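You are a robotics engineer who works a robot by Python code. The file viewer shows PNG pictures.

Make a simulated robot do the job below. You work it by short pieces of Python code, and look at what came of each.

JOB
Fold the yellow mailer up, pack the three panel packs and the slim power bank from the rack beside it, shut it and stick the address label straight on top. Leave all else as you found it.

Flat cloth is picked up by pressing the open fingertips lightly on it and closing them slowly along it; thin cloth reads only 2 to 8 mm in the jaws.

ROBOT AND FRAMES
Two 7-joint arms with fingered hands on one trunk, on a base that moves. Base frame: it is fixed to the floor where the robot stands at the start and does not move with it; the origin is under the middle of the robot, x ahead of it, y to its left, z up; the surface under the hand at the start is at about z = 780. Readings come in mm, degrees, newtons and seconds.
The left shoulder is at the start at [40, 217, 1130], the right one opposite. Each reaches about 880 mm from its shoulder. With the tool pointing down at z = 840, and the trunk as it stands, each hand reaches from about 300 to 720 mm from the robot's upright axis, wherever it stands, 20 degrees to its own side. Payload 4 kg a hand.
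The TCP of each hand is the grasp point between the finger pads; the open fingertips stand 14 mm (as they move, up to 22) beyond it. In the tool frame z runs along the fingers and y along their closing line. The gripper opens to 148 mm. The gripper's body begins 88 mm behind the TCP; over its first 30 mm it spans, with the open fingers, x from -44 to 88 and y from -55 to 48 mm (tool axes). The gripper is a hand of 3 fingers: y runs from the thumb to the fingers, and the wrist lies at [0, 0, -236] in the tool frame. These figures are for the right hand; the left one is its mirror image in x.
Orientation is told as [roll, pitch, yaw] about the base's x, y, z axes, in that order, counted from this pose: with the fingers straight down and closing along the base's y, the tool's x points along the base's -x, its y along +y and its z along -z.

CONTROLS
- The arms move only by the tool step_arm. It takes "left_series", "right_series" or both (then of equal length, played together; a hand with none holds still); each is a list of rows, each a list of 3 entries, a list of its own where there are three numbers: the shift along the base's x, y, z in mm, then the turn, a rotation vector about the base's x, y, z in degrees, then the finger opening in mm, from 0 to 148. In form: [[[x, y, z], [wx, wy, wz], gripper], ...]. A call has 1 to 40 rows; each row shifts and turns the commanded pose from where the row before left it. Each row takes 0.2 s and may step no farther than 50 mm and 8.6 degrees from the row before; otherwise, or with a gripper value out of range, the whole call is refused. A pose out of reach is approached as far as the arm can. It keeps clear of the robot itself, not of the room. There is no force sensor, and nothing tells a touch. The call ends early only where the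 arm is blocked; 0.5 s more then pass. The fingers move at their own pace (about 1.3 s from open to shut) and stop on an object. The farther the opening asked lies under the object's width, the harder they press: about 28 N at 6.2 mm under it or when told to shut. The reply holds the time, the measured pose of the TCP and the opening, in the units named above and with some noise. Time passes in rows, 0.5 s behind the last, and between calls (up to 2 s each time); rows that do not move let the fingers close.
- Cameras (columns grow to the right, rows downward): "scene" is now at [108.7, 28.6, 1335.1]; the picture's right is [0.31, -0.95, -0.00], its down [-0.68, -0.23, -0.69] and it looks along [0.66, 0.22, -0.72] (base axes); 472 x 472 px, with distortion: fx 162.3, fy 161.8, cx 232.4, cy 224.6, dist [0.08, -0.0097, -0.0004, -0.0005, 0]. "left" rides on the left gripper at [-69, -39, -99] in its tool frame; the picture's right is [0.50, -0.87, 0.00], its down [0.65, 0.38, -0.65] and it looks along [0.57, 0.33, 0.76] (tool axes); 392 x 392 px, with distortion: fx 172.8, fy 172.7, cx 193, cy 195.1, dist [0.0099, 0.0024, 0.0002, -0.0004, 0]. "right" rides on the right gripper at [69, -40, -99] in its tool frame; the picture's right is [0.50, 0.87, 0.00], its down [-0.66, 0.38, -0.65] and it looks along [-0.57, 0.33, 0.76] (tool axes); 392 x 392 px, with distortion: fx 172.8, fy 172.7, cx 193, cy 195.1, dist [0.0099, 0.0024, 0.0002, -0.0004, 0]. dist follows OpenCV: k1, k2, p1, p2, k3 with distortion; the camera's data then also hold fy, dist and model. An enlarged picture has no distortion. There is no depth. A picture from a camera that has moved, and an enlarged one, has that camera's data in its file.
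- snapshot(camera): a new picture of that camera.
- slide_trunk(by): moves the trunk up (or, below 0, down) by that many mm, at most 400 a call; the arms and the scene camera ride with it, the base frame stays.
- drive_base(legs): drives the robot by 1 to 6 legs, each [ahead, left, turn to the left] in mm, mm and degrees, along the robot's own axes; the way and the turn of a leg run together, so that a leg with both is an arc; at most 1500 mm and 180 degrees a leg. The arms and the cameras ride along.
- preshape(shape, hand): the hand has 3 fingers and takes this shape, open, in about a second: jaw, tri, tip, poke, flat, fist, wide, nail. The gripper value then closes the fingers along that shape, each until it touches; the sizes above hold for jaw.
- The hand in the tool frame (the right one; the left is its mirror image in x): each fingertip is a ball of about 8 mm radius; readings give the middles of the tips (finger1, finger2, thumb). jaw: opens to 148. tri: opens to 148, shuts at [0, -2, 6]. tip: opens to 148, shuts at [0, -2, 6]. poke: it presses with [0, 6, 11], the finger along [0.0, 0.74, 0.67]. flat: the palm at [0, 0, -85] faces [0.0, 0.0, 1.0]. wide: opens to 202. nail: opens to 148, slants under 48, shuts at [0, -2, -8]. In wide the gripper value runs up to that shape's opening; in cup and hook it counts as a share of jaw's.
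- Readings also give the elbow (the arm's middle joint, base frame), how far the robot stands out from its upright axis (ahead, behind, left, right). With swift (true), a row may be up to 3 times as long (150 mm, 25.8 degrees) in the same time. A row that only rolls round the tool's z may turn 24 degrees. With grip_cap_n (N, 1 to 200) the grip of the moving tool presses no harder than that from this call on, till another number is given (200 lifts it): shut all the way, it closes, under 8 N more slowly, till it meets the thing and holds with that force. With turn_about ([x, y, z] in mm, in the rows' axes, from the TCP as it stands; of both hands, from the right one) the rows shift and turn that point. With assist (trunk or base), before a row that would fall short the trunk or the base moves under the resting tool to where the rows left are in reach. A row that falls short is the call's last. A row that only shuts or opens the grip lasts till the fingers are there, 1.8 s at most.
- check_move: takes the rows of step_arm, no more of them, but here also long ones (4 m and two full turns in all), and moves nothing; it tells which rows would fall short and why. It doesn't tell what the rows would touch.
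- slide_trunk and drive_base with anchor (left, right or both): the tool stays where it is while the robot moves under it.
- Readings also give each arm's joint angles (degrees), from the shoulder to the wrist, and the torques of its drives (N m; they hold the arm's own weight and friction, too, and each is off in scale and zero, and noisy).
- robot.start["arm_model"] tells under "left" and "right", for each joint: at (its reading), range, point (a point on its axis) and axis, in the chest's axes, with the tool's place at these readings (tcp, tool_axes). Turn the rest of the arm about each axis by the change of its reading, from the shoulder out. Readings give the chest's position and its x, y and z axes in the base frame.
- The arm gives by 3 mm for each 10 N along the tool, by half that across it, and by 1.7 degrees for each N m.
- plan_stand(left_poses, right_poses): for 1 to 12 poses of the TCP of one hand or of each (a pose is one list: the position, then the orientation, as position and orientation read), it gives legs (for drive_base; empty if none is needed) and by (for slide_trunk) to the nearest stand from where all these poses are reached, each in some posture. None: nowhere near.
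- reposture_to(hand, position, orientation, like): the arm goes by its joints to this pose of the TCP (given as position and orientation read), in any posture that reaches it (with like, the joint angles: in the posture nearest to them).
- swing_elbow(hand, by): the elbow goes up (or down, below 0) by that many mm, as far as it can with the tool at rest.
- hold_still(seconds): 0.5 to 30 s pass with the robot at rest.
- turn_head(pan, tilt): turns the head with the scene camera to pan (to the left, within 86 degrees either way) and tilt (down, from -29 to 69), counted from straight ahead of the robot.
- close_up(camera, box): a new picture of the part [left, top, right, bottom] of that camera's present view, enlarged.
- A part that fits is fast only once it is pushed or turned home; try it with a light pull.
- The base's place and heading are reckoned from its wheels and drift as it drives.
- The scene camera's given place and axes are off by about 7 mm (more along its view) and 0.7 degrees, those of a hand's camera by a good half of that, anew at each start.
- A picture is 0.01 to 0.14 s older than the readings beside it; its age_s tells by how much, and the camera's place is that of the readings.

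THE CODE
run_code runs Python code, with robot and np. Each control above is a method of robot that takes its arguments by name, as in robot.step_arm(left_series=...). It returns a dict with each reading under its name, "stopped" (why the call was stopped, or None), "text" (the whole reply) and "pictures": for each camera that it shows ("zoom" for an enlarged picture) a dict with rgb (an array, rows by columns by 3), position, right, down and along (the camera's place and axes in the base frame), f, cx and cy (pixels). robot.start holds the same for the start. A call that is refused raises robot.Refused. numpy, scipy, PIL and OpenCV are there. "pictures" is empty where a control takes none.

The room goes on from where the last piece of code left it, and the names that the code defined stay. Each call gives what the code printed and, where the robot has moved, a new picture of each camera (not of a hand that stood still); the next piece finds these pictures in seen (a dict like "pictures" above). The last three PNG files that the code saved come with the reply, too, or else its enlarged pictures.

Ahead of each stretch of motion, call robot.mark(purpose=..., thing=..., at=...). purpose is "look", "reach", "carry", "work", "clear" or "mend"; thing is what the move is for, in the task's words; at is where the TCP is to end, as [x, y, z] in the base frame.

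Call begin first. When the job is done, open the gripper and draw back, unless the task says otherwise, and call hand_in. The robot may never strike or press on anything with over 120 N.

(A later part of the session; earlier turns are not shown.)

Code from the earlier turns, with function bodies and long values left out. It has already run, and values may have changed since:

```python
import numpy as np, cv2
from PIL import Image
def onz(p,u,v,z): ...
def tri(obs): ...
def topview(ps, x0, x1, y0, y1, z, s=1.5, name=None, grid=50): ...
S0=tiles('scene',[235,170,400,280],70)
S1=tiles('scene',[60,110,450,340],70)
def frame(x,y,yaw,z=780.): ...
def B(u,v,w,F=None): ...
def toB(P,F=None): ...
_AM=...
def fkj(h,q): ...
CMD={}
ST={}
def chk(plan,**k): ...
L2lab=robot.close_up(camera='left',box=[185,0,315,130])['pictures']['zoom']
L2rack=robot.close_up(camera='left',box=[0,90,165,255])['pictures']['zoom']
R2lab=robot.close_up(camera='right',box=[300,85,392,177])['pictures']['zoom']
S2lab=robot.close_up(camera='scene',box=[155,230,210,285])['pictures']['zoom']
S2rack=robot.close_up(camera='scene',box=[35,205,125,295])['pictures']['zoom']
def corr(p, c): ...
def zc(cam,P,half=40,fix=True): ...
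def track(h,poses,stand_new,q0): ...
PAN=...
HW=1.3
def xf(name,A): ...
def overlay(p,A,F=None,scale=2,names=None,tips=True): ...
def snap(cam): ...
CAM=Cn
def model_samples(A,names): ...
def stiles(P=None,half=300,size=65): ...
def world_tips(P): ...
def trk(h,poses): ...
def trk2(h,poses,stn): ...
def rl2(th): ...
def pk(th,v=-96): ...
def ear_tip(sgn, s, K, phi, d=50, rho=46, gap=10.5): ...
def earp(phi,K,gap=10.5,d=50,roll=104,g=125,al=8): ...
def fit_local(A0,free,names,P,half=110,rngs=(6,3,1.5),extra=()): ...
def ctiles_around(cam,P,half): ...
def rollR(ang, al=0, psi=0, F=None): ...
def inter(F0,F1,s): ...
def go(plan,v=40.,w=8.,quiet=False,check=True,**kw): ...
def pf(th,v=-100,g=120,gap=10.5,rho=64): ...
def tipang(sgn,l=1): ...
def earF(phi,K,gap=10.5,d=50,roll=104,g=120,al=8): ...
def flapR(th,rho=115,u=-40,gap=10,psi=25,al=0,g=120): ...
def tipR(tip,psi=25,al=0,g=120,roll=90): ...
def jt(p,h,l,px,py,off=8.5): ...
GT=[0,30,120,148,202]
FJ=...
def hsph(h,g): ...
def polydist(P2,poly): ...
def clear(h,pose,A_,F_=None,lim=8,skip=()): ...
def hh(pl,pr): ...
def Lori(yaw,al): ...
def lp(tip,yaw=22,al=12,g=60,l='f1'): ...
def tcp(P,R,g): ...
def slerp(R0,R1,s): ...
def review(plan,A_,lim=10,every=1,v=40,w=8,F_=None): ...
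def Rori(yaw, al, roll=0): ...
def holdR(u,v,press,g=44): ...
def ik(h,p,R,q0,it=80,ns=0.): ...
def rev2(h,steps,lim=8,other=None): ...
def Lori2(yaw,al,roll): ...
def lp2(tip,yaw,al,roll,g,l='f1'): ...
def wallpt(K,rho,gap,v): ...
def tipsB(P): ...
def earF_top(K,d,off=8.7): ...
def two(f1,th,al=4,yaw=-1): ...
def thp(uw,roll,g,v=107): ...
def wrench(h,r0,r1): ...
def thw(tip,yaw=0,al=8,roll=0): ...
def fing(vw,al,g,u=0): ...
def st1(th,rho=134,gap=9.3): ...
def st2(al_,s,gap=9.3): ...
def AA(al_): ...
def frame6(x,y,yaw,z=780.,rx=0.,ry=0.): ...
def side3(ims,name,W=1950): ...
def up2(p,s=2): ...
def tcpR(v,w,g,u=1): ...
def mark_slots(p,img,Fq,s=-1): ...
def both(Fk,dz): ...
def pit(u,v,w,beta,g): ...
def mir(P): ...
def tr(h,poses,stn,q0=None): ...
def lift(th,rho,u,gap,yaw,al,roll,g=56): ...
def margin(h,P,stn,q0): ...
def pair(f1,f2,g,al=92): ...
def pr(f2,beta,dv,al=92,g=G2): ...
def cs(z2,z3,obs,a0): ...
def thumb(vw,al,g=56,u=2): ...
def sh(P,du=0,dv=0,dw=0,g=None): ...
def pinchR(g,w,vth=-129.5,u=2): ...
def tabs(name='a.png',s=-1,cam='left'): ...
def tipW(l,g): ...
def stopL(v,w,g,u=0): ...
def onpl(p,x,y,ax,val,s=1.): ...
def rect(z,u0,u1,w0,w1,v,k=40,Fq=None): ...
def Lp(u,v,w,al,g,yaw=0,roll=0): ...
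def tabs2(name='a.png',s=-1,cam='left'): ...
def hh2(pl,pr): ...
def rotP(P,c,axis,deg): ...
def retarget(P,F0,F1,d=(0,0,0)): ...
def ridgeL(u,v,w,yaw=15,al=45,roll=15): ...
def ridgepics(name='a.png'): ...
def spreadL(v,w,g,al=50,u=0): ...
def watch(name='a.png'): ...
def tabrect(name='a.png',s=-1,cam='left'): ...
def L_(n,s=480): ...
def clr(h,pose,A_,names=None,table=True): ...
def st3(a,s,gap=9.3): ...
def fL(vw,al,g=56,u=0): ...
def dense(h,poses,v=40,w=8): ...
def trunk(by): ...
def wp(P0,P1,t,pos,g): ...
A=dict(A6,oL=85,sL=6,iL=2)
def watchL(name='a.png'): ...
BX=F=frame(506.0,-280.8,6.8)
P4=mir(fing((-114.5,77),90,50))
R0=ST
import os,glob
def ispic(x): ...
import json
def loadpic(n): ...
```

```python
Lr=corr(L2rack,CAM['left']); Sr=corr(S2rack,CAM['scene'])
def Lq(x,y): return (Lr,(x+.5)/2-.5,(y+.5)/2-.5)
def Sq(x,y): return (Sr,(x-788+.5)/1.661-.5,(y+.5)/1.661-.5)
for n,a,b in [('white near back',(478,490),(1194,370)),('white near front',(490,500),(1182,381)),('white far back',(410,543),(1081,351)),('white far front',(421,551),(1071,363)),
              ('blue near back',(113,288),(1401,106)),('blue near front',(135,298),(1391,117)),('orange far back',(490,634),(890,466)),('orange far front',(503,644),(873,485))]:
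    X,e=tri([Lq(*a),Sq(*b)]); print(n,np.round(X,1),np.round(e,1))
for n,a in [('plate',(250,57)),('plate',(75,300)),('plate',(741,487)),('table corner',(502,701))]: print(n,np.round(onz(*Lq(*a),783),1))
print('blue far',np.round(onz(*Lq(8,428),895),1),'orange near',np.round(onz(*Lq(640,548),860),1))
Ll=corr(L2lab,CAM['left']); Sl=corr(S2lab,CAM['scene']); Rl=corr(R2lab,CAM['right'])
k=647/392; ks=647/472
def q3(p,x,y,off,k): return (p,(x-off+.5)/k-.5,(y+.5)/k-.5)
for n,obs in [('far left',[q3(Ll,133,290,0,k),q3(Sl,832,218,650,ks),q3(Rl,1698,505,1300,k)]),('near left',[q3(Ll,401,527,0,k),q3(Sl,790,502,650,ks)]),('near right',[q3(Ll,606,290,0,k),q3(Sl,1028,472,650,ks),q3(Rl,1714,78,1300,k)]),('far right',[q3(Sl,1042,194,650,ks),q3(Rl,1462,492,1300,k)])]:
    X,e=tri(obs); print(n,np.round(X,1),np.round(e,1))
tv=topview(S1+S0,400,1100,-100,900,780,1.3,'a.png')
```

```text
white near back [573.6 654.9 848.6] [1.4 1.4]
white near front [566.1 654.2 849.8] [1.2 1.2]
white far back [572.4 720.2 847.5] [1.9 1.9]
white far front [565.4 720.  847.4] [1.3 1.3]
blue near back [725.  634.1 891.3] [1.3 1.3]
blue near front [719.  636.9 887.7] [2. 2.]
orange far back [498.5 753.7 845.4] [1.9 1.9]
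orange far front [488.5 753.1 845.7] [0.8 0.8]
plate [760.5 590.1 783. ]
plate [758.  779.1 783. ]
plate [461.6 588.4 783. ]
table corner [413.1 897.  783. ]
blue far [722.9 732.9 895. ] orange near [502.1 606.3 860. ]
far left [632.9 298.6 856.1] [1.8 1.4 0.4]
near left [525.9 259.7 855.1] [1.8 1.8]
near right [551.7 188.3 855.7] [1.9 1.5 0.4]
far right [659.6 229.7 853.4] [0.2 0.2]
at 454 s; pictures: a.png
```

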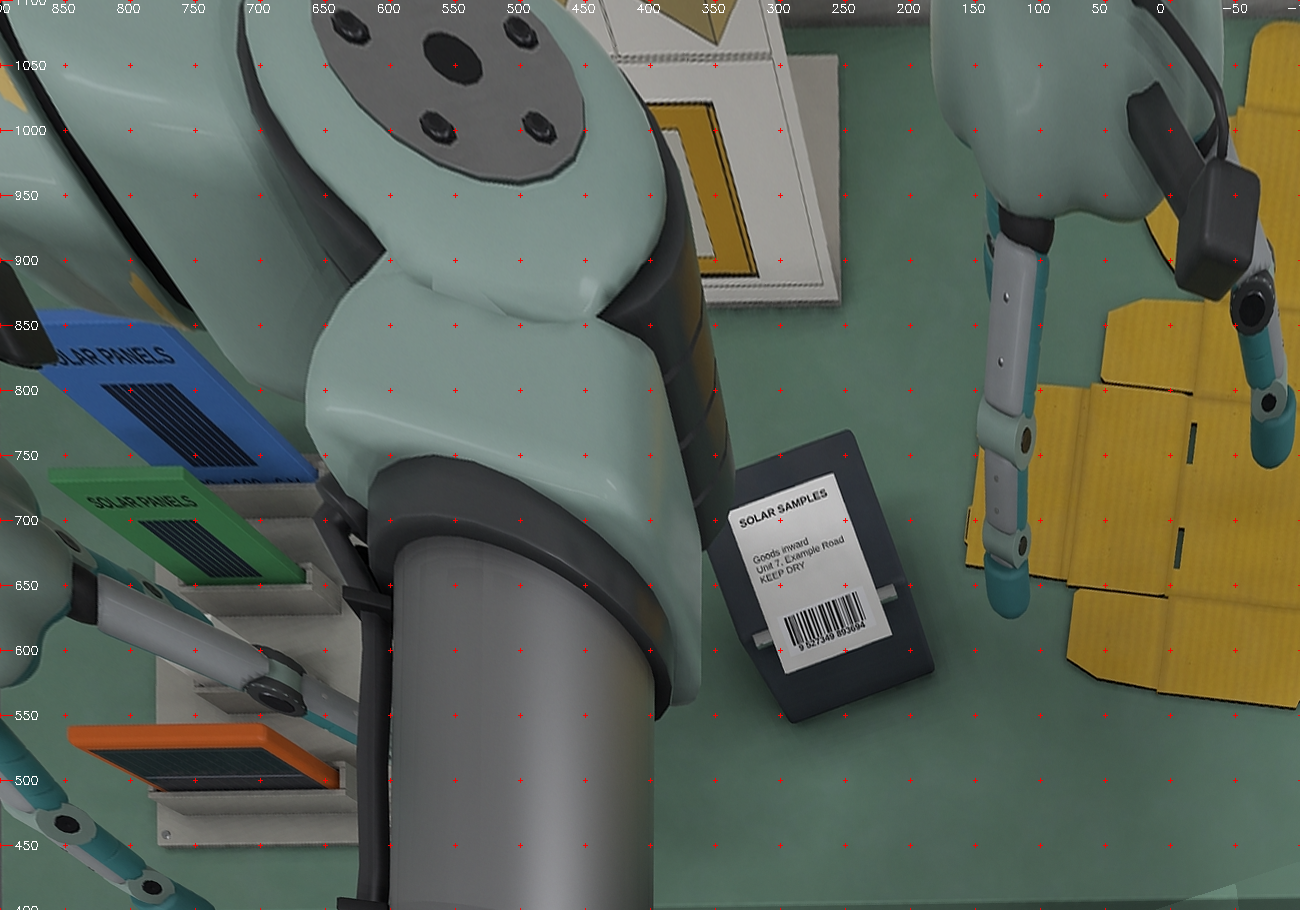

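```python
print({h:(_AM[h]['lo'],_AM[h]['hi']) for h in _AM})
print(GT, np.round(FJ,0).tolist())
for n in ('dL','tuck','F','eFL','lid'): print(n,np.round(PAN[n][3],1).tolist())
def Rzy(z,y):
    z=np.array(z,float); z/=np.linalg.norm(z); y=np.array(y,float); y-=z*(y@z); y/=np.linalg.norm(y); return np.stack([np.cross(y,z),y,z],1)
def Rlay(al,Fq):  # pointing +u, pitched down by al, thumb on top/far
    a=np.radians(al); return Fq['R']@Rzy([np.cos(a),0,-np.sin(a)],[-np.sin(a),0,-np.cos(a)])
Rpick=Rzy([0,0,-1],[-1,0,0])
import itertools
res=[]
for (bx,by,byaw),(sx,sy,sh_,sz) in itertools.product([(590,0,0),(590,0,-15),(560,20,0),(620,0,-15)],[(140,230,0,1200),(140,230,0,1130),(140,170,0,1130),(120,170,0,1200),(130,200,10,1150),(130,230,-10,1150)]):
    Fq=frame(bx,by,byaw); stn=(sx+ST['chest position'][0]-103.5,sy,sh_,sz)
    Ps=[(np.array([718,687,875.]),Rpick),(np.array([718,687,990.]),Rpick),(np.array([490,687,830.]),Rpick),(B(0,0,200,Fq),Rlay(60,Fq)),(B(0,0,60,Fq),Rlay(38,Fq)),(B(-20,0,35,Fq),Rlay(65,Fq))]
    best=None
    for q0 in ([60,30,-70,90,-60,70,90],[60,30,-70,100,100,-100,40],[60,30,-70,100,100,-100,-130],[60,30,-70,90,-60,70,-90]):
        tr=track('left',Ps,stn,q0); ok=all(t[0] for t in tr); mg=min(np.minimum(t[1]-_AM['left']['lo'],_AM['left']['hi']-t[1]).min() for t in tr)
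        if best is None or (ok,mg)>best[:2]: best=(ok,mg,tr)
    print((bx,by,byaw),(sx,sy,sh_,sz),best[0],round(best[1]),[int(t[0]) for t in best[2]],np.round(best[2][0][1]),np.round(best[2][4][1]))
print(ST['chest position'],ST['robot x, y, heading'])
```

```text
{'left': (array([ -66.,  -23., -147.,    2., -164., -164., -172.]), array([170., 147., 147., 144., 164., 164., 172.])), 'right': (array([ -66.,  -23., -147.,    2., -164., -164., -172.]), array([170., 147., 147., 144., 164., 164., 172.]))}
[0, 30, 120, 148, 202] [[[45.0, -37.0], [25.0, -7.0], [8.0, 6.0]], [[52.0, -39.0], [37.0, -8.0], [23.0, 6.0]], [[70.0, -48.0], [73.0, -12.0], [68.0, 6.0]], [[75.0, -52.0], [83.0, -14.0], [82.0, 6.0]], [[76.0, -55.0], [98.0, -28.0], [109.0, -12.0]]]
dL [[154.0, 110.3], [156.0, 122.0], [165.0, 138.0], [186.0, 157.0], [218.0, 175.8], [272.0, 175.8], [294.0, 110.3]]
tuck [[301.3, -105.4], [350.0, -105.4], [365.0, -99.0], [372.0, -84.0], [372.0, 84.0], [365.0, 99.0], [350.0, 105.4], [301.3, 105.4]]
F [[-76.8, -118.2], [-151.6, -118.2], [-151.6, -11.0], [-141.0, 0.0], [-151.6, 11.0], [-151.6, 118.2], [-76.8, 118.2]]
eFL [[-79.5, 118.2], [-79.5, 185.0], [-84.0, 190.1], [-134.0, 190.1], [-146.5, 165.5], [-149.5, 118.2]]
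lid [[151.6, -110.3], [301.3, -110.3], [301.3, 110.3], [151.6, 110.3]]
(590, 0, 0) (140, 230, 0, 1200) False 2 [1, 1, 1, 0, 0, 0] [  84.   47. -100.   55. -112.   92.  -20.] [  84.  -21. -129.   81. -162.  103.  102.]
(590, 0, 0) (140, 230, 0, 1130) False 2 [1, 1, 1, 0, 0, 0] [  93.   49. -102.   58. -114.  100.  -22.] [  92.  -21. -120.   87. -162.  108.   96.]
(590, 0, 0) (140, 170, 0, 1130) True 8 [1, 1, 1, 1, 1, 1] [  71.   43.  -40.   44.  100. -130. -142.] [  66.  -15.  -98.   98.   73. -142.  -20.]
(590, 0, 0) (120, 170, 0, 1200) True 8 [1, 1, 1, 1, 1, 1] [  76.   37.  -63.   22.  102. -104. -164.] [  58.  -13. -100.   89.   52. -125.  -35.]
(590, 0, 0) (130, 200, 10, 1150) False 2 [0, 0, 1, 0, 0, 0] [  88.   19. -109.   11. -102.  101.  -50.] [  90.  -21. -123.   87. -162.  103.   97.]
(590, 0, 0) (130, 230, -10, 1150) True 9 [1, 1, 1, 1, 1, 1] [  59.   59.  -42.   66.  113. -127. -126.] [  62.  -14.  -93.   88.   66. -140.  -24.]
(590, 0, -15) (140, 230, 0, 1200) True 4 [1, 1, 1, 1, 1, 1] [  70.   46.  -66.   55.  109. -109. -139.] [  56.  -15. -100.   88.   41. -109.  -53.]
(590, 0, -15) (140, 230, 0, 1130) True 4 [1, 1, 1, 1, 1, 1] [  78.   48.  -69.   58.  117. -118. -132.] [  70.  -17. -101.   95.   58. -117.  -43.]
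(590, 0, -15) (140, 170, 0, 1130) True 13 [1, 1, 1, 1, 1, 1] [  79.   47.  -66.   44.  113. -118. -146.] [  66.   -7.  -97.  107.   57. -124.  -43.]
(590, 0, -15) (120, 170, 0, 1200) True 9 [1, 1, 1, 1, 1, 1] [  73.   35.  -46.   23.   89. -109. -163.] [  50.   -5.  -90.   98.   34. -110.  -64.]
(590, 0, -15) (130, 200, 10, 1150) False 2 [0, 0, 1, 0, 0, 0] [  88.   19. -109.   11. -102.  101.  -50.] [  95.  -21. -126.   95. -162.   86.  102.]
(590, 0, -15) (130, 230, -10, 1150) True 14 [1, 1, 1, 1, 1, 1] [  71.   63.  -66.   66.  117. -114. -131.] [  63.   -7.  -95.   99.   55. -124.  -42.]
(560, 20, 0) (140, 230, 0, 1200) False 2 [1, 1, 1, 1, 0, 0] [  84.   47. -100.   55. -112.   92.  -20.] [  86.  -21. -131.   90. -162.  108.  107.]
(560, 20, 0) (140, 230, 0, 1130) False 2 [1, 1, 1, 1, 0, 0] [  93.   49. -102.   58. -114.  100.  -22.] [  94.  -21. -121.   95. -162.  112.  101.]
(560, 20, 0) (140, 170, 0, 1130) True 8 [1, 1, 1, 1, 1, 1] [  71.   43.  -40.   44.  100. -130. -142.] [  74.  -15. -107.  106.   86. -145.   -3.]
(560, 20, 0) (120, 170, 0, 1200) True 9 [1, 1, 1, 1, 1, 1] [  73.   35.  -46.   23.   89. -109. -163.] [  56.  -11. -101.   97.   57. -135.  -27.]
(560, 20, 0) (130, 200, 10, 1150) False 2 [0, 0, 1, 0, 0, 0] [  88.   19. -109.   11. -102.  101.  -50.] [  93.  -21. -124.   96. -162.  107.  103.]
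(560, 20, 0) (130, 230, -10, 1150) True 9 [1, 1, 1, 1, 1, 1] [  59.   59.  -42.   66.  113. -127. -126.] [  67.  -14. -102.   96.   82. -148.   -6.]
(620, 0, -15) (140, 230, 0, 1200) True 4 [1, 1, 1, 1, 1, 1] [  70.   46.  -66.   55.  109. -109. -139.] [  56.  -14.  -97.   83.   38. -103.  -60.]
(620, 0, -15) (140, 230, 0, 1130) True 4 [1, 1, 1, 1, 1, 1] [  78.   48.  -69.   58.  117. -118. -132.] [  68.  -15.  -97.   91.   53. -111.  -52.]
(620, 0, -15) (140, 170, 0, 1130) True 13 [1, 1, 1, 1, 1, 1] [  79.   47.  -66.   44.  113. -118. -146.] [  64.   -5.  -93.  103.   52. -118.  -53.]
(620, 0, -15) (120, 170, 0, 1200) True 9 [1, 1, 1, 1, 1, 1] [  73.   35.  -46.   23.   89. -109. -163.] [  50.   -4.  -87.   93.   32. -103.  -70.]
(620, 0, -15) (130, 200, 10, 1150) False 2 [0, 0, 1, 0, 0, 0] [  88.   19. -109.   11. -102.  101.  -50.] [  93.  -21. -126.   89. -162.   81.   98.]
(620, 0, -15) (130, 230, -10, 1150) True 15 [1, 1, 1, 1, 1, 1] [  71.   63.  -66.   66.  117. -114. -131.] [  62.   -5.  -92.   95.   50. -117.  -50.]
[106.5, -277.9, 1208.5] [103.5, -272.4, -0.3]
at 454 s; pictures: none, as the robot has not moved
```

```python
def mirF(P,Fq):
    p,R,g=P; M=Fq['R']@np.diag([1,-1,1.])@Fq['R'].T; return (Fq['o']+M@(p-Fq['o']),M@R@np.diag([-1,1,1.]),g)
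def onpanel(name,A_,u,v,zdir,g,Fq,t=2.6,off=0.):
    # right-hand pinch of a panel at its flat point (u,v); thumb on the inner face; zdir in the flat plane
    Rn,tn=xf(name,A_); Rl=Rzy([zdir[0],zdir[1],0],[0,0,-1]); r=(t+16)/1.5
    R=Fq['R']@Rn@Rl; c=Fq['o']+Fq['R']@(Rn@np.array([u,v,HW])+tn)
    return (c+R@np.array([0,0.25*r+off,-6.]),R,float(g))
def flapP(phi,al,Fq,beta=30,s=95,r=40,g=0,off=0.):
    b=np.radians(beta); return onpanel('dR',dict(A,K=90,lid=al,dR=phi),151.6+s,-110.3-r,(-np.sin(b),np.cos(b)),g,Fq,off=off)
def tuckP(th,al,Fq,beta=30,r=45,v=-85,g=0,off=0.):
    b=np.radians(beta); return onpanel('tuck',dict(A,K=90,lid=al,tuck=th),301.3+r,v,(-np.sin(b),np.cos(b)),g,Fq,off=off)
def mgs(h,tr): return min(np.minimum(t[1]-_AM[h]['lo'],_AM[h]['hi']-t[1]).min() for t in tr)
def scan(h,Ps,stn,q0s):
    best=None
    for q0 in q0s:
        tr=track(h,[P[:2] for P in Ps],stn,q0); ok=all(t[0] for t in tr); mg=mgs(h,tr)
        if best is None or (ok,mg)>best[:2]: best=(ok,mg,tr)
    return best
QA=([60,30,-70,100,100,-100,40],[60,30,-70,100,100,-100,-130]); QB=([60,30,-70,90,-60,70,90],[60,30,-70,90,-100,90,-60])
for (bx,by,byaw),(sx,sy,sh_,sz) in itertools.product([(590,-30,-25),(590,-20,-15),(600,-20,-5)],[(125,200,-20,1200),(125,200,-20,1130),(110,170,-15,1150),(125,130,-10,1150)]):
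    Fq=frame(bx,by,byaw); stn=(sx+3,sy-5,sh_,sz)
    Ps=[(np.array([718,687,875.]),Rpick),(np.array([718,687,990.]),Rpick),(np.array([490,687,830.]),Rpick),(B(0,0,200,Fq),Rlay(60,Fq)),(B(0,0,60,Fq),Rlay(38,Fq)),(B(-20,0,35,Fq),Rlay(65,Fq))]
    fl=[flapP(p,0,Fq) for p in (0,25,50,75,100)]+[flapP(95,a,Fq) for a in (12,25)]
    tk=[tuckP(t,0,Fq) for t in (0,35,70,105)]
    o=[scan('left',Ps,stn,QA),scan('left',[mirF(P,Fq) for P in fl],stn,QA),scan('left',[mirF(P,Fq) for P in fl],stn,QB),scan('right',fl,stn,QB),scan('right',tk,stn,QB)]
    print((bx,by,byaw),(sx,sy,sh_,sz),[(int(x[0]),round(x[1])) for x in o],np.round(o[1][2][0][1]),np.round(o[1][2][-1][1]),np.round(o[3][2][-1][1]))
```

```text
(590, -30, -25) (125, 200, -20, 1200) [(1, 19), (1, 2), (1, 2), (1, 2), (1, 2)] [ 65.  26. -55.  51. 147. -97.  38.] [ 12.  13. -49. 119. -29. -74. 170.] [  3.  18. -39. 126. -30. -75. 170.]
(590, -30, -25) (125, 200, -20, 1130) [(1, 16), (1, 4), (1, 2), (1, 2), (1, 2)] [  60.    6.    6.   57.  129. -153.   82.] [  7.  -2. -34. 128. -20. -70. 141.] [ 14.  20. -43. 136. -15. -94. 170.]
(590, -30, -25) (110, 170, -15, 1150) [(1, 21), (1, 2), (1, 2), (1, 2), (1, 2)] [  73.   20.  -58.   40.  154. -107.   40.] [ 21.  16. -53. 125. -15. -82. 169.] [  9.  17. -42. 133. -23. -92. 170.]
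(590, -30, -25) (125, 130, -10, 1150) [(1, 14), (1, 11), (1, 2), (0, 2), (1, 2)] [  65.    5.   -5.   41.  128. -145.   64.] [  5.   4. -35. 128. -13. -62. 137.] [  4.  13. -43. 137. -30. -96. 170.]
(590, -20, -15) (125, 200, -20, 1200) [(1, 13), (1, 2), (1, 2), (1, 2), (1, 11)] [ 56.  38. -51.  76. 136. -80.  47.] [  6.   4. -47. 118. -39. -79. 170.] [  7.  26. -41. 125. -24. -66. 170.]
(590, -20, -15) (125, 200, -20, 1130) [(1, 12), (1, 2), (1, 2), (1, 2), (1, 7)] [ 63.  40. -53.  80. 139. -82.  55.] [ 16.   6. -52. 127. -24. -99. 170.] [ 14.  25. -39. 135.  -8. -80. 164.]
(590, -20, -15) (110, 170, -15, 1150) [(1, 17), (1, 2), (1, 2), (1, 2), (1, 2)] [ 65.  34. -54.  69. 143. -88.  49.] [ 16.   9. -52. 125. -23. -91. 170.] [ 11.  25. -42. 134. -15. -83. 169.]
(590, -20, -15) (125, 130, -10, 1150) [(1, 14), (1, 2), (1, 2), (0, 2), (1, 2)] [ 66.  33. -56.  69. 146. -91.  48.] [ 16.  13. -55. 129. -21. -90. 170.] [  6.  22. -43. 138. -21. -90. 170.]
(600, -20, -5) (125, 200, -20, 1200) [(1, 11), (1, 2), (1, 2), (0, 2), (1, 21)] [ 49.  45. -48.  91. 124. -67.  57.] [  1.  -7. -42. 113. -52. -78. 170.] [ 10.  30. -38. 121. -17. -51. 163.]
(600, -20, -5) (125, 200, -20, 1130) [(1, 11), (1, 2), (1, 2), (0, 2), (1, 20)] [ 57.  47. -50.  95. 127. -69.  65.] [  13.   -3.  -51.  122.  -35. -101.  170.] [ 14.  27. -32. 131.   1. -63. 151.]
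(600, -20, -5) (110, 170, -15, 1150) [(1, 16), (1, 2), (1, 2), (0, 2), (1, 23)] [ 58.  42. -51.  86. 131. -74.  58.] [ 12.  -0. -50. 120. -34. -94. 170.] [ 53.  46. -92. 130. 118.  96. -24.]
(600, -20, -5) (125, 130, -10, 1150) [(1, 14), (1, 2), (1, 2), (1, 2), (1, 6)] [ 59.  40. -52.  85. 135. -78.  56.] [ 12.   4. -54. 125. -31. -95. 170.] [  7.  27. -37. 136. -13. -75. 164.]
at 454 s; pictures: none, as the robot has not moved
```

```python
def flip(P,t=2.6):
    r=(t+16)/1.5; c=P[0]-P[1]@np.array([0,0.25*r,-6.]); R=P[1]@np.diag([-1,-1,1.]); return (c+R@np.array([0,0.25*r,-6.]),R,P[2])
Fq=frame(600,0,0)
for d,sz in ((470,1200),(530,1200),(470,1300)):
  for beta in (15,35,55):
    for fp in (0,1):
        stn=(600-d,0,0,sz)
        fl=[flapP(p,0,Fq,beta) for p in range(0,101,10)]+[flapP(95,a,Fq,beta) for a in (8,16,24)]
        if fp: fl=[flip(P) for P in fl]
        out=[]
        for q0 in ([60,30,-70,100,100,-100,40],[60,30,-70,100,100,-100,-130],[60,30,-70,90,-100,90,120],[60,30,-70,90,-100,90,-60],[50,40,-70,90,0,-40,-30],[50,40,-70,90,0,40,30]):
            tr=track('right',[P[:2] for P in fl],stn,q0); Q=np.array([t[1] for t in tr])
            if all(t[0] for t in tr): out.append((round(np.abs(np.diff(Q,axis=0)).max()),round(mgs('right',tr)),np.round(Q[0,4:]).astype(int).tolist(),np.round(Q[-1]).astype(int).tolist()))
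        out=[o for o in sorted(out) if o[1]>5][:2]
        print(d,sz,beta,fp,out)
pp,RR,pts,ax=fkj('right',np.array([60,30,-70,90,0,0,0.])); print(np.round(pts),np.round(ax,2),pp)
```

```text
470 1200 15 0 []
470 1200 15 1 [(21, 9, [-9, 74, -52], [7, 21, -57, 117, -54, -78, 14]), (24, 9, [153, -93, -144], [-5, 10, -39, 117, -67, -53, 1])]
470 1200 35 0 []
470 1200 35 1 [(21, 8, [136, -94, -127], [24, 25, -70, 131, -8, -111, 16]), (22, 8, [139, -89, -131], [26, 26, -72, 131, -7, -113, 19])]
470 1200 55 0 []
470 1200 55 1 [(19, 7, [125, -106, -107], [69, 27, -104, 137, 62, -145, 76]), (19, 7, [128, -96, -112], [70, 27, -105, 137, 63, -145, 76])]
530 1200 15 0 []
530 1200 15 1 [(24, 9, [155, -107, -147], [2, 8, -36, 109, -64, -49, 0]), (27, 20, [-13, 92, -55], [17, 21, -59, 109, -48, -78, 18])]
530 1200 35 0 []
530 1200 35 1 [(20, 19, [137, -103, -132], [28, 24, -64, 122, -7, -101, 12]), (22, 19, [142, -98, -136], [30, 25, -67, 122, -5, -103, 15])]
530 1200 55 0 []
530 1200 55 1 [(18, 17, [124, -111, -115], [63, 29, -91, 127, 48, -125, 49]), (18, 17, [129, -101, -121], [64, 29, -92, 127, 48, -125, 50])]
470 1300 15 0 []
470 1300 15 1 [(22, 24, [-53, 86, -44], [7, 20, -61, 97, -65, -79, 36]), (22, 24, [-19, 82, -58], [-5, 11, -42, 97, -85, -57, 30])]
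470 1300 35 0 [(24, 12, [136, -86, 35], [-15, -6, -19, 115, -42, -35, 141]), (24, 13, [136, -86, 34], [-15, -6, -19, 115, -42, -35, 141])]
470 1300 35 1 [(20, 18, [133, -89, -142], [2, 18, -51, 114, -37, -74, 4]), (21, 18, [134, -87, -144], [3, 19, -52, 114, -37, -74, 4])]
470 1300 55 0 []
470 1300 55 1 [(18, 19, [116, -96, -121], [34, 29, -80, 124, 19, -116, 33]), (18, 19, [118, -90, -123], [35, 29, -81, 124, 20, -117, 34])]
[[  34. -148.    1.]
 [  34. -218.    1.]
 [ 117. -273.  -46.]
 [ 326. -376. -154.]
 [ 400. -318. -161.]
 [ 509. -165. -149.]
 [ 541. -120. -145.]] [[ 0.  -1.  -0. ]
 [-0.5  0.  -0.9]
 [ 0.8 -0.5 -0.4]
 [ 0.3 -0.3  0.9]
 [ 0.6  0.8  0.1]
 [ 0.6  0.1  0.8]
 [ 0.6  0.8  0.1]] [ 645.5   27.1 -133.6]
at 454 s; pictures: none, as the robot has not moved
```

```python
QS=([60,30,-70,100,100,-100,40],[60,30,-70,100,100,-100,-130],[60,30,-70,90,-100,90,120],[60,30,-70,90,-100,90,-60])
def sc2(h,Ps,stn):
    out=[]
    for i,q0 in enumerate(QS):
        tr=track(h,[P[:2] for P in Ps],stn,q0); Q=np.array([t[1] for t in tr])
        if all(t[0] for t in tr): out.append((round(mgs(h,tr)),round(np.abs(np.diff(Q,axis=0)).max()),np.round(Q[0,4:]).astype(int).tolist()))
    return sorted(out,reverse=True)[:2]
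for (bx,by,byaw),(sx,sy,sh_,sz) in [((600,-40,-25),(125,200,-22,1200)),((600,-40,-25),(125,200,-22,1260)),((600,-40,-18),(110,160,-18,1200)),((600,-40,-18),(110,160,-18,1260)),((610,-40,-10),(110,140,-15,1200))]:
    Fq=frame(bx,by,byaw); stn=(sx+3,sy-5,sh_,sz)
    Ps=[(np.array([718,687,875.]),Rpick),(np.array([718,687,990.]),Rpick),(np.array([490,687,830.]),Rpick),(B(0,0,200,Fq),Rlay(60,Fq)),(B(0,0,60,Fq),Rlay(38,Fq)),(B(-20,0,35,Fq),Rlay(65,Fq))]
    fl=[flip(P) for P in [flapP(p,0,Fq,35,80) for p in range(0,101,10)]+[flapP(95,a,Fq,35,80) for a in (8,16,24)]]
    tk=[tuckP(t,0,Fq) for t in range(0,106,15)]
    print((bx,by,byaw),(sx,sy,sh_,sz),'\n  pack',sc2('left',Ps,stn)[:1],'flapL',sc2('left',[mirF(P,Fq) for P in fl],stn),'flapR',sc2('right',fl,stn),'\n  tuckR',sc2('right',tk,stn),'tuckRflip',sc2('right',[flip(P) for P in tk],stn),'\n  tuckL',sc2('left',[mirF(P,Fq) for P in tk],stn),sc2('left',[mirF(flip(P),Fq) for P in tk],stn))
Fq=frame(600,-40,-25); Ab=dict(A,F=86,lid=0,tuck=0,dL=0,dR=0,sL=90,iL=90,sR=90,iR=90)
def layP(al,ub,wb,L,t,Fq,v=0.,g=0):
    # bottom edge's lower corner at (ub,wb); tips' line L from the bottom edge
    a=np.radians(al); z=np.array([np.cos(a),0,-np.sin(a)]); y=np.array([-np.sin(a),0,-np.cos(a)]); r=(t+16)/1.5
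    c=np.array([ub,v,wb])-y*t/2-z*L
    return (B(*(c+y*0.25*r-6*z),Fq),Rlay(al,Fq),float(g))
for L,t,wb in ((82,10,2.6),(64,10,12.6),(46,8,22.6),(44,11,30.6)):
    for al in (25,30,35,40,45):
        P=layP(al,62,wb,L,t,Fq,g=t); print(L,al,np.round(toB(P[0],Fq)),clear('left',P,Ab,Fq,12),'| open',clear('left',(P[0],P[1],40.),Ab,Fq,8))
```

```text
(600, -40, -25) (125, 200, -22, 1200) 
  pack [(20, 106, [117, -95, -145])] flapL [(23, 21, [140, -98, -138]), (23, 20, [135, -103, -135])] flapR [(17, 23, [142, -96, -138]), (17, 21, [138, -101, -134])] 
  tuckR [(17, 26, [147, -91, 53])] tuckRflip [(37, 31, [-83, 87, 0]), (37, 31, [-85, 88, 0])] 
  tuckL [(19, 27, [145, -92, 52]), (12, 24, [122, -151, 86])] [(41, 33, [-84, 88, -1]), (41, 33, [-86, 89, -1])]
(600, -40, -25) (125, 200, -22, 1260) 
  pack [(22, 108, [111, -90, -150])] flapL [(25, 21, [137, -97, -147]), (25, 20, [133, -100, -145])] flapR [(23, 22, [140, -95, -146]), (23, 21, [136, -99, -144])] 
  tuckR [(20, 26, [144, -89, 46])] tuckRflip [(42, 30, [-82, 84, -5]), (42, 30, [-84, 85, -5])] 
  tuckL [(22, 27, [142, -91, 46])] [(47, 32, [-84, 85, -6]), (47, 32, [-86, 87, -6])]
(600, -40, -18) (110, 160, -18, 1200) 
  pack [(17, 108, [113, -103, -155])] flapL [(21, 21, [137, -93, -135]), (21, 20, [133, -98, -132])] flapR [(18, 22, [144, -100, -140]), (18, 20, [140, -106, -136])] 
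  tuckR [(15, 24, [149, -94, 51])] tuckRflip [(40, 29, [-83, 91, -4]), (40, 29, [-84, 92, -4])] 
  tuckL [(22, 30, [142, -88, 55])] [(37, 37, [-85, 84, 5]), (37, 37, [-87, 85, 5])]
(600, -40, -18) (110, 160, -18, 1260) 
  pack [(10, 107, [102, -99, -162])] flapL [(26, 21, [135, -92, -144]), (25, 20, [132, -95, -142])] flapR [(24, 20, [137, -103, -146]), (23, 22, [141, -100, -148])] 
  tuckR [(18, 24, [146, -93, 45]), (14, 24, [125, -150, 79])] tuckRflip [(45, 29, [-82, 88, -9]), (45, 29, [-84, 89, -9])] 
  tuckL [(25, 29, [139, -86, 49]), (6, 24, [115, -156, 84])] [(42, 35, [-84, 81, 0]), (42, 35, [-87, 82, 0])]
(610, -40, -10) (110, 140, -15, 1200) 
  pack [(10, 118, [109, -104, -162])] flapL [(19, 22, [131, -85, -130]), (19, 21, [129, -89, -128])] flapR [(19, 22, [142, -117, -141]), (15, 22, [149, -111, -146])] 
  tuckR [(15, 23, [133, -149, 79]), (9, 26, [-84, 101, 162])] tuckRflip [(47, 27, [-83, 100, -16]), (47, 27, [-84, 100, -16])] 
  tuckL [(29, 48, [135, -81, 60]), (6, 19, [-86, 77, -166])] [(31, 24, [-90, 79, 16]), (31, 22, [-86, 76, 15])]
82 25 [-17.   0.  40.] f2.p/F:-9 f1.p/F:-9 f1.m/F:6 f2.m/F:6 palm/F:11 | open f2.p/F:-11 f1.p/F:-11 f1.m/F:2 f2.m/F:2
82 30 [-14.  -0.  47.] f1.p/F:-10 f2.p/F:-10 f1.m/F:10 f2.m/F:10 palm/F:11 | open f1.p/F:-12 f2.p/F:-12 f2.m/F:6 f1.m/F:6
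82 35 [-10.   0.  54.] f2.p/F:-9 f1.p/F:-9 | open f2.p/F:-10 f1.p/F:-10
82 40 [-5. -0. 60.] f2.p/F:5 f1.p/F:5 | open f2.p/F:3 f1.p/F:3
82 45 [ 0.  0. 65.]  | open 
64 25 [-1.  0. 43.] f2.p/F:-12 f1.p/F:-12 palm/F:-2 | open f2.p/F:-11 f1.p/F:-11 palm/F:-2
64 30 [ 2.  0. 48.] f1.p/F:-11 f2.p/F:-11 palm/F:-2 | open f1.p/F:-11 f2.p/F:-11 palm/F:-2
64 35 [ 5.  0. 53.] f1.p/F:1 f2.p/F:1 palm/F:6 | open f1.p/F:0 f2.p/F:0 palm/F:6
64 40 [ 9. -0. 58.]  | open 
64 45 [13.  0. 63.]  | open 
46 25 [15. -0. 45.] palm/F:-17 f1.p/F:-4 f2.p/F:-4 | open palm/F:-17 f1.p/F:-4 f2.p/F:-4
46 30 [17.  0. 49.] palm/F:-9 f2.p/F:2 f1.p/F:2 | open palm/F:-9 f2.p/F:2 f1.p/F:2
46 35 [19. -0. 52.] palm/F:4 f1.p/F:10 f2.p/F:10 | open palm/F:4
46 40 [22.  0. 56.]  | open 
46 45 [25.  0. 59.]  | open 
44 25 [17.  0. 53.] palm/F:-13 f1.p/F:-1 f2.p/F:-1 | open palm/F:-13 f1.p/F:-1 f2.p/F:-1
44 30 [19. -0. 56.] palm/F:-1 f2.p/F:6 f1.p/F:6 | open palm/F:-1 f2.p/F:6 f1.p/F:6
44 35 [22. -0. 60.]  | open 
44 40 [24.  0. 64.]  | open 
44 45 [27.  0. 67.]  | open
at 454 s; pictures: none, as the robot has not moved
```

```python
Rw=CMD['left'][1]
W1=(B(0,128,101),Rw,50.); W2=(B(0,113.3,100),Rw,50.); W3=(B(0,113.3,62),Rw,50.)
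robot.mark(purpose='reach',thing='mailer, by its left wall',at=W3[0].tolist())
go([{'left':W1,'v':10},{'left':W2}])
zs=watchL('b.png')
side3([up2(snap('left')),up2(zc('scene',B(0,0,60),230))],'a.png')
```

```text
t 455.2 stopped: None | base [103.5, -272.4, -0.3] chest z 1209.2
  left box [  0.5 113.4  99. ] err [ 0.5  0.1 -1. ] rot err [-0.   0.2  0.2] gap 49.9 wide q [  62.   31.  -73.  122.  117. -130.   49.]
     tips(box) [[-28.7, 96.4, 92.4], [29.5, 96.5, 92.5], [0.5, 146.9, 93.0]]
  right box [ -2.  -26.4  18.9] err [ 1.7  2.4 10.4] rot err [0.4 0.  0.3] gap 44.3 jaw q [  67.   18.  -94.  106. -146.  102.  139.]
     tips(box) [[-27.8, -11.7, 12.7], [22.7, -11.2, 13.2], [-1.6, -56.2, 12.7]]
at 455 s; pictures: scene, left, b.png, a.png
```

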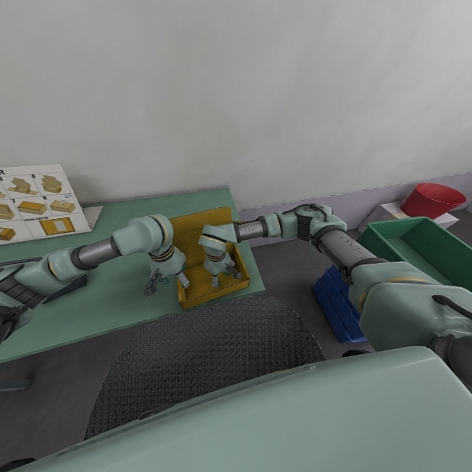

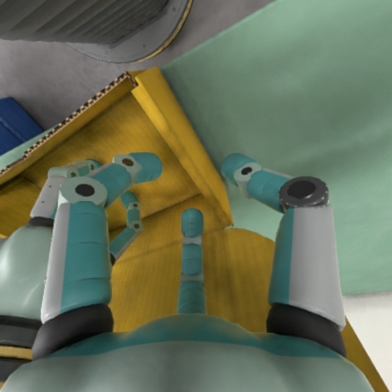

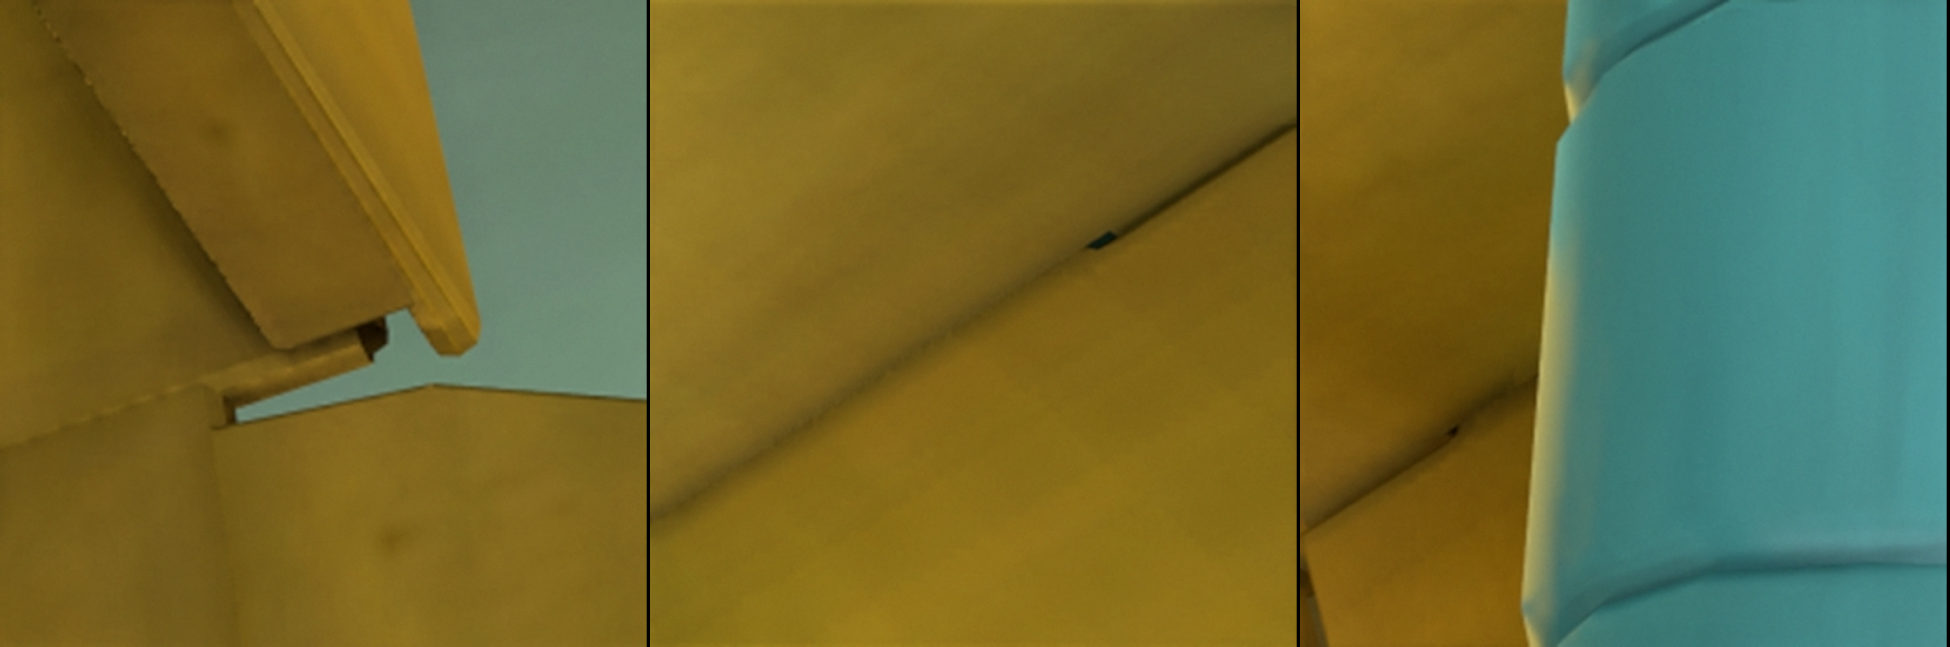

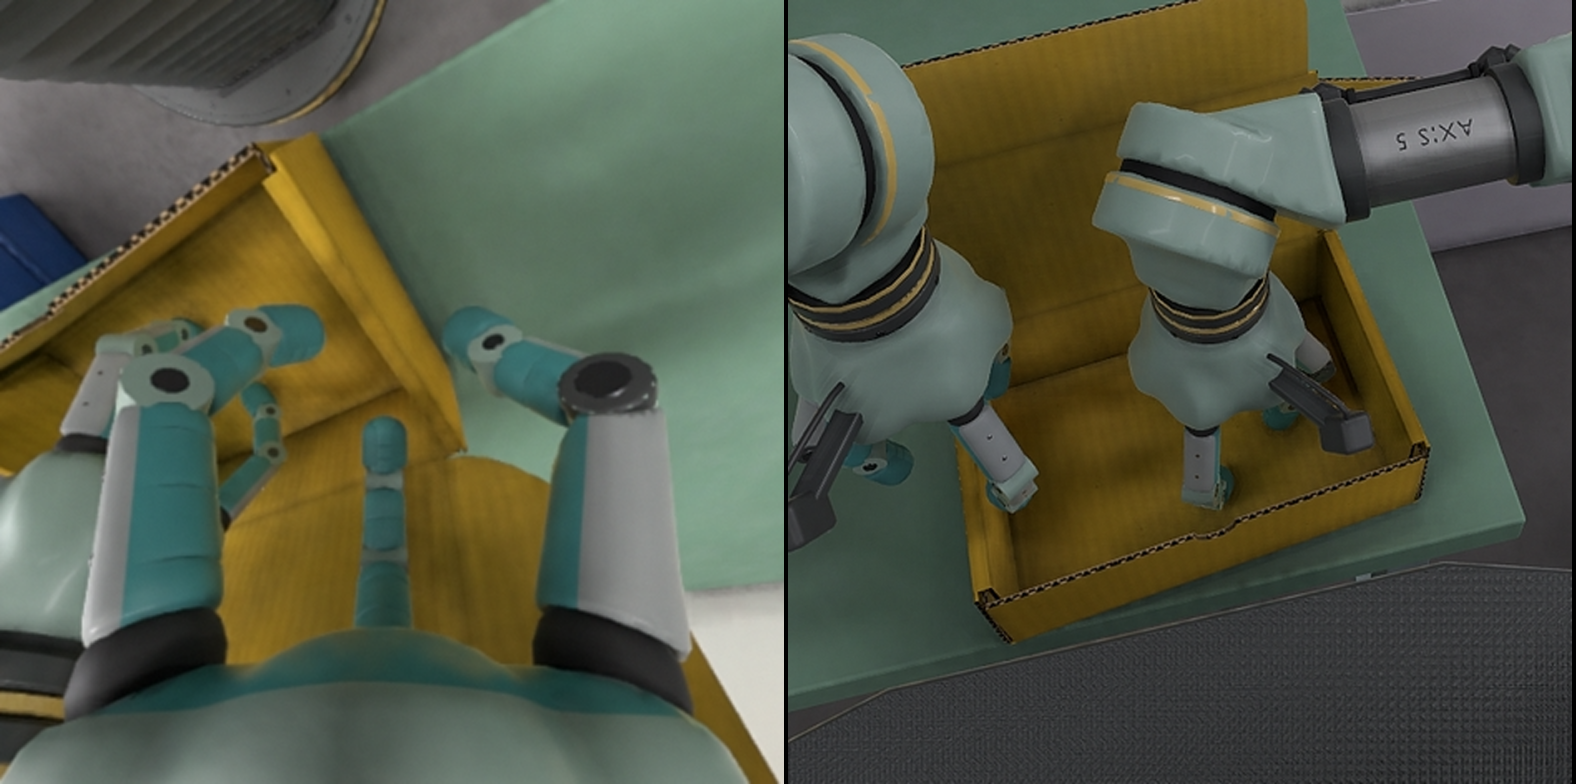

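```python
W3c=(W3[0],Rw,0.)
go([{'left':W3,'v':20},{'left':W3c}],grip_cap_n=14)
Rr=CMD['right'][1]
U1=(B(-6,-26,122),Rr,44.)
print('clear',clear('right',U1,Ab))
robot.mark(purpose='clear',thing='mailer',at=U1[0].tolist())
go([{'right':(B(-4,-27,30),Rr,44.),'v':25},{'right':U1,'v':45}])
side3([up2(snap('left')),up2(snap('right')),up2(zc('scene',B(0,0,60),260))],'a.png')
```

```text
t 457.9 stopped: None | base [103.5, -272.4, -0.3] chest z 1209.5
  left box [  1.5 113.9  61.1] err [ 1.5  0.6 -0.9] rot err [-0.   0.2  0.2] gap 13.0 wide q [  55.   31.  -71.  120.  110. -130.   45.]
     tips(box) [[-13.7, 103.9, 55.3], [14.0, 105.7, 53.7], [1.6, 128.8, 54.4]]
  right box [ -2.2 -26.6  18.9] err [ 1.6  2.2 10.4] rot err [0.5 0.1 0.3] gap 44.6 jaw q [  67.   19.  -94.  106. -146.  102.  139.]
     tips(box) [[-27.9, -11.9, 12.8], [24.7, -12.6, 13.3], [-1.8, -56.4, 12.6]]
clear 
t 459.3 stopped: None | base [103.4, -272.4, -0.3] chest z 1208.2
  left box [  0.4 113.1  60.3] err [ 0.4 -0.2 -1.7] rot err [0.1 0.2 0.2] gap 10.5 wide q [  55.   31.  -72.  120.  110. -130.   45.]
     tips(box) [[-8.9, 105.8, 57.2], [4.2, 106.5, 55.4], [-0.2, 126.3, 54.3]]
  right box [ -7.4 -25.2 122.5] err [-1.4  0.8  0.5] rot err [0.4 0.1 0.2] gap 43.9 jaw q [  78.   19.  -89.  115. -138.  112.  140.]
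     tips(box) [[-33.2, -10.5, 116.4], [19.4, -9.5, 115.6], [-7.1, -55.0, 116.3]]
at 459 s; pictures: scene, right, left, a.png
```

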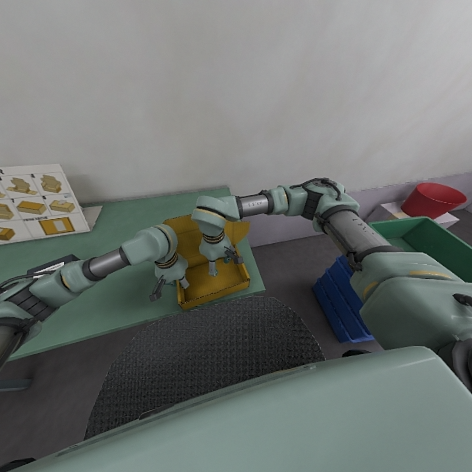

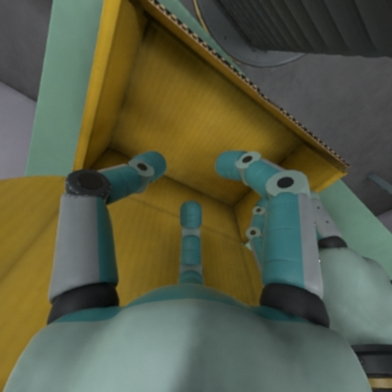

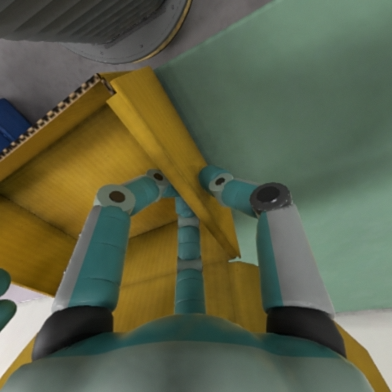

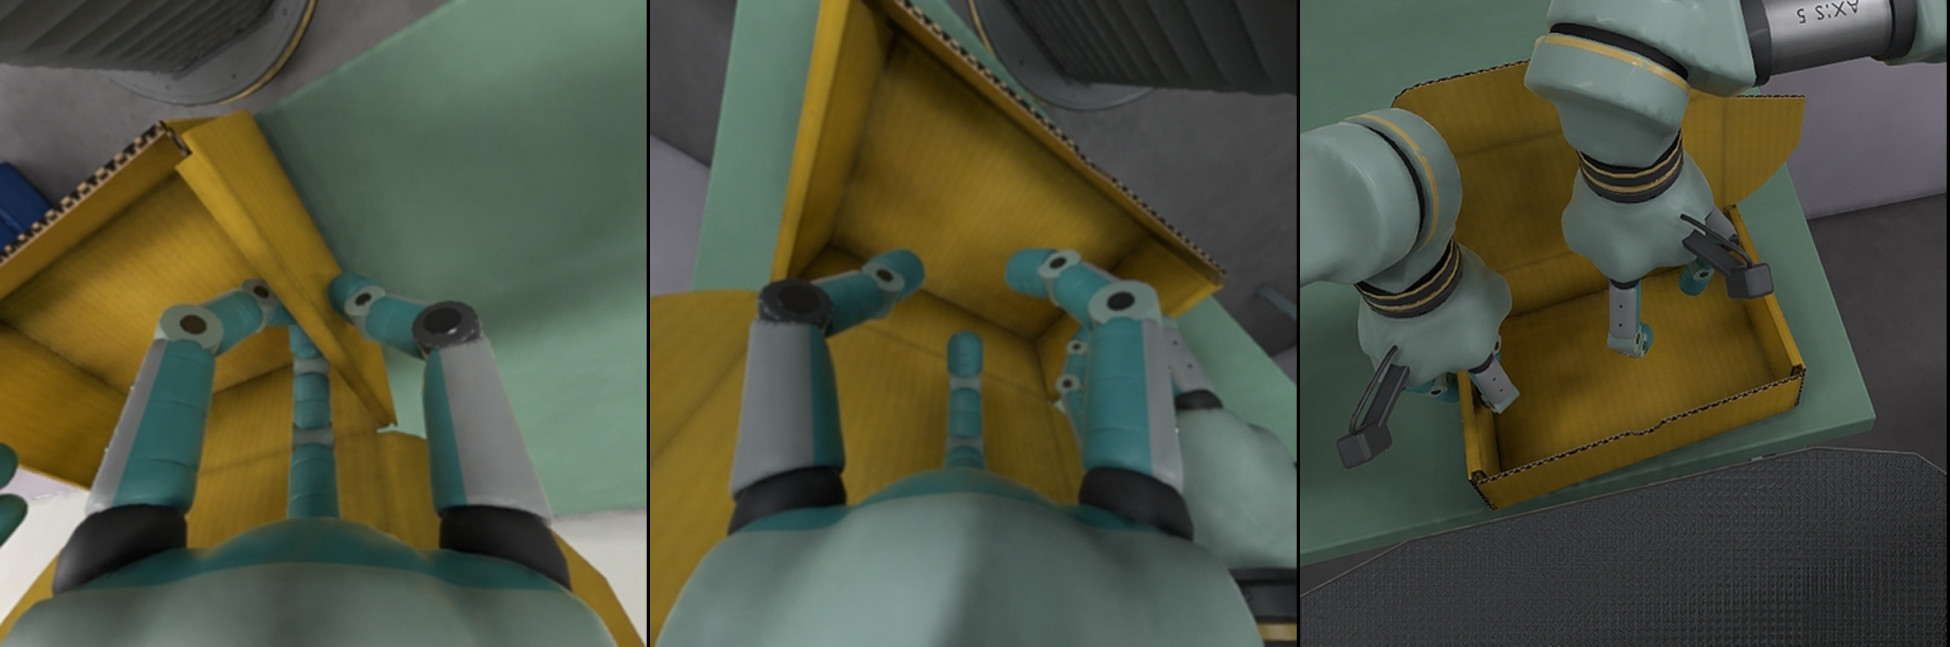

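```python
F0=BX; F1=frame(600,-40,-25)
def lerpF(Fa,Fb,t): return frame(*(Fa['o'][:2]*(1-t)+Fb['o'][:2]*t),Fa['yaw']*(1-t)+Fb['yaw']*t)
S_=lambda t:t*t*(3-2*t)
PL=tuple(CMD['left'])
for t in (0.1,0.2,0.3,0.5,0.7): print(t,clear('right',tuple(CMD['right']),Ab,lerpF(F0,F1,t),45))
n=16; plan=[{'left':retarget(PL,F0,lerpF(F0,F1,S_(k/n)),(0,0,2.0))} for k in range(1,n+1)]
chk(plan)
robot.mark(purpose='carry',thing='mailer',at=plan[-1]['left'][0].tolist())
go(plan)
BX=F=F1
s=zc('scene',B(0,0,60),300)
side3([overlay(s,Ab,BX,2),overlay(snap('left'),Ab,BX,2)],'a.png')
```

```text
0.1 f2.m/lid:35 f2.p/lid:37 th.tip/iR:43 th.tip/sR:43 th.d/sR:44 th.d/iR:44
0.2 th.tip/iR:31 th.tip/sR:31 th.tip/oR:33 th.d/iR:35 th.d/sR:35 th.d/oR:36 th.tip/eFR:38
0.3 th.tip/oR:31 th.tip/sR:31 th.tip/iR:33 th.d/oR:36 th.d/sR:36 th.tip/eFR:36 f1.tip/sR:37
0.5 f2.tip/oR:31 f2.tip/sR:31 f2.tip/iR:33 f2.d/oR:35 f2.d/sR:35 f2.d/iR:36 f1.tip/oR:37
0.7 
16 rows: every row is in reach
left fingertips at the last pose, as now bent (base frame): [[638.0, 61.0, 840.0], [650.0, 56.0, 838.0], [655.0, 76.0, 837.0]]
t 463.8 stopped: None | base [103.5, -272.4, -0.3] chest z 1209.4
  left box [181.5 324.2  62.1] err [-0.1 -0.1 -1.9] rot err [ 0.2 -0.1 -0. ] gap 10.3 wide q [  49.   40.  -40.   82.  102. -129.  -44.]
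     tips(box) [[170.8, 325.0, 58.4], [182.6, 318.7, 57.2], [188.0, 335.6, 56.1]]
  right box [ -8.1 -25.3 122.2] err [-2.1  0.7  0.2] rot err [0.4 0.1 0.2] gap 43.9 jaw q [  78.   19.  -89.  114. -138.  112.  140.]
     tips(box) [[-33.8, -10.6, 116.1], [18.8, -9.7, 115.3], [-7.7, -55.1, 116.0]]
at 464 s; pictures: scene, left, a.png
```

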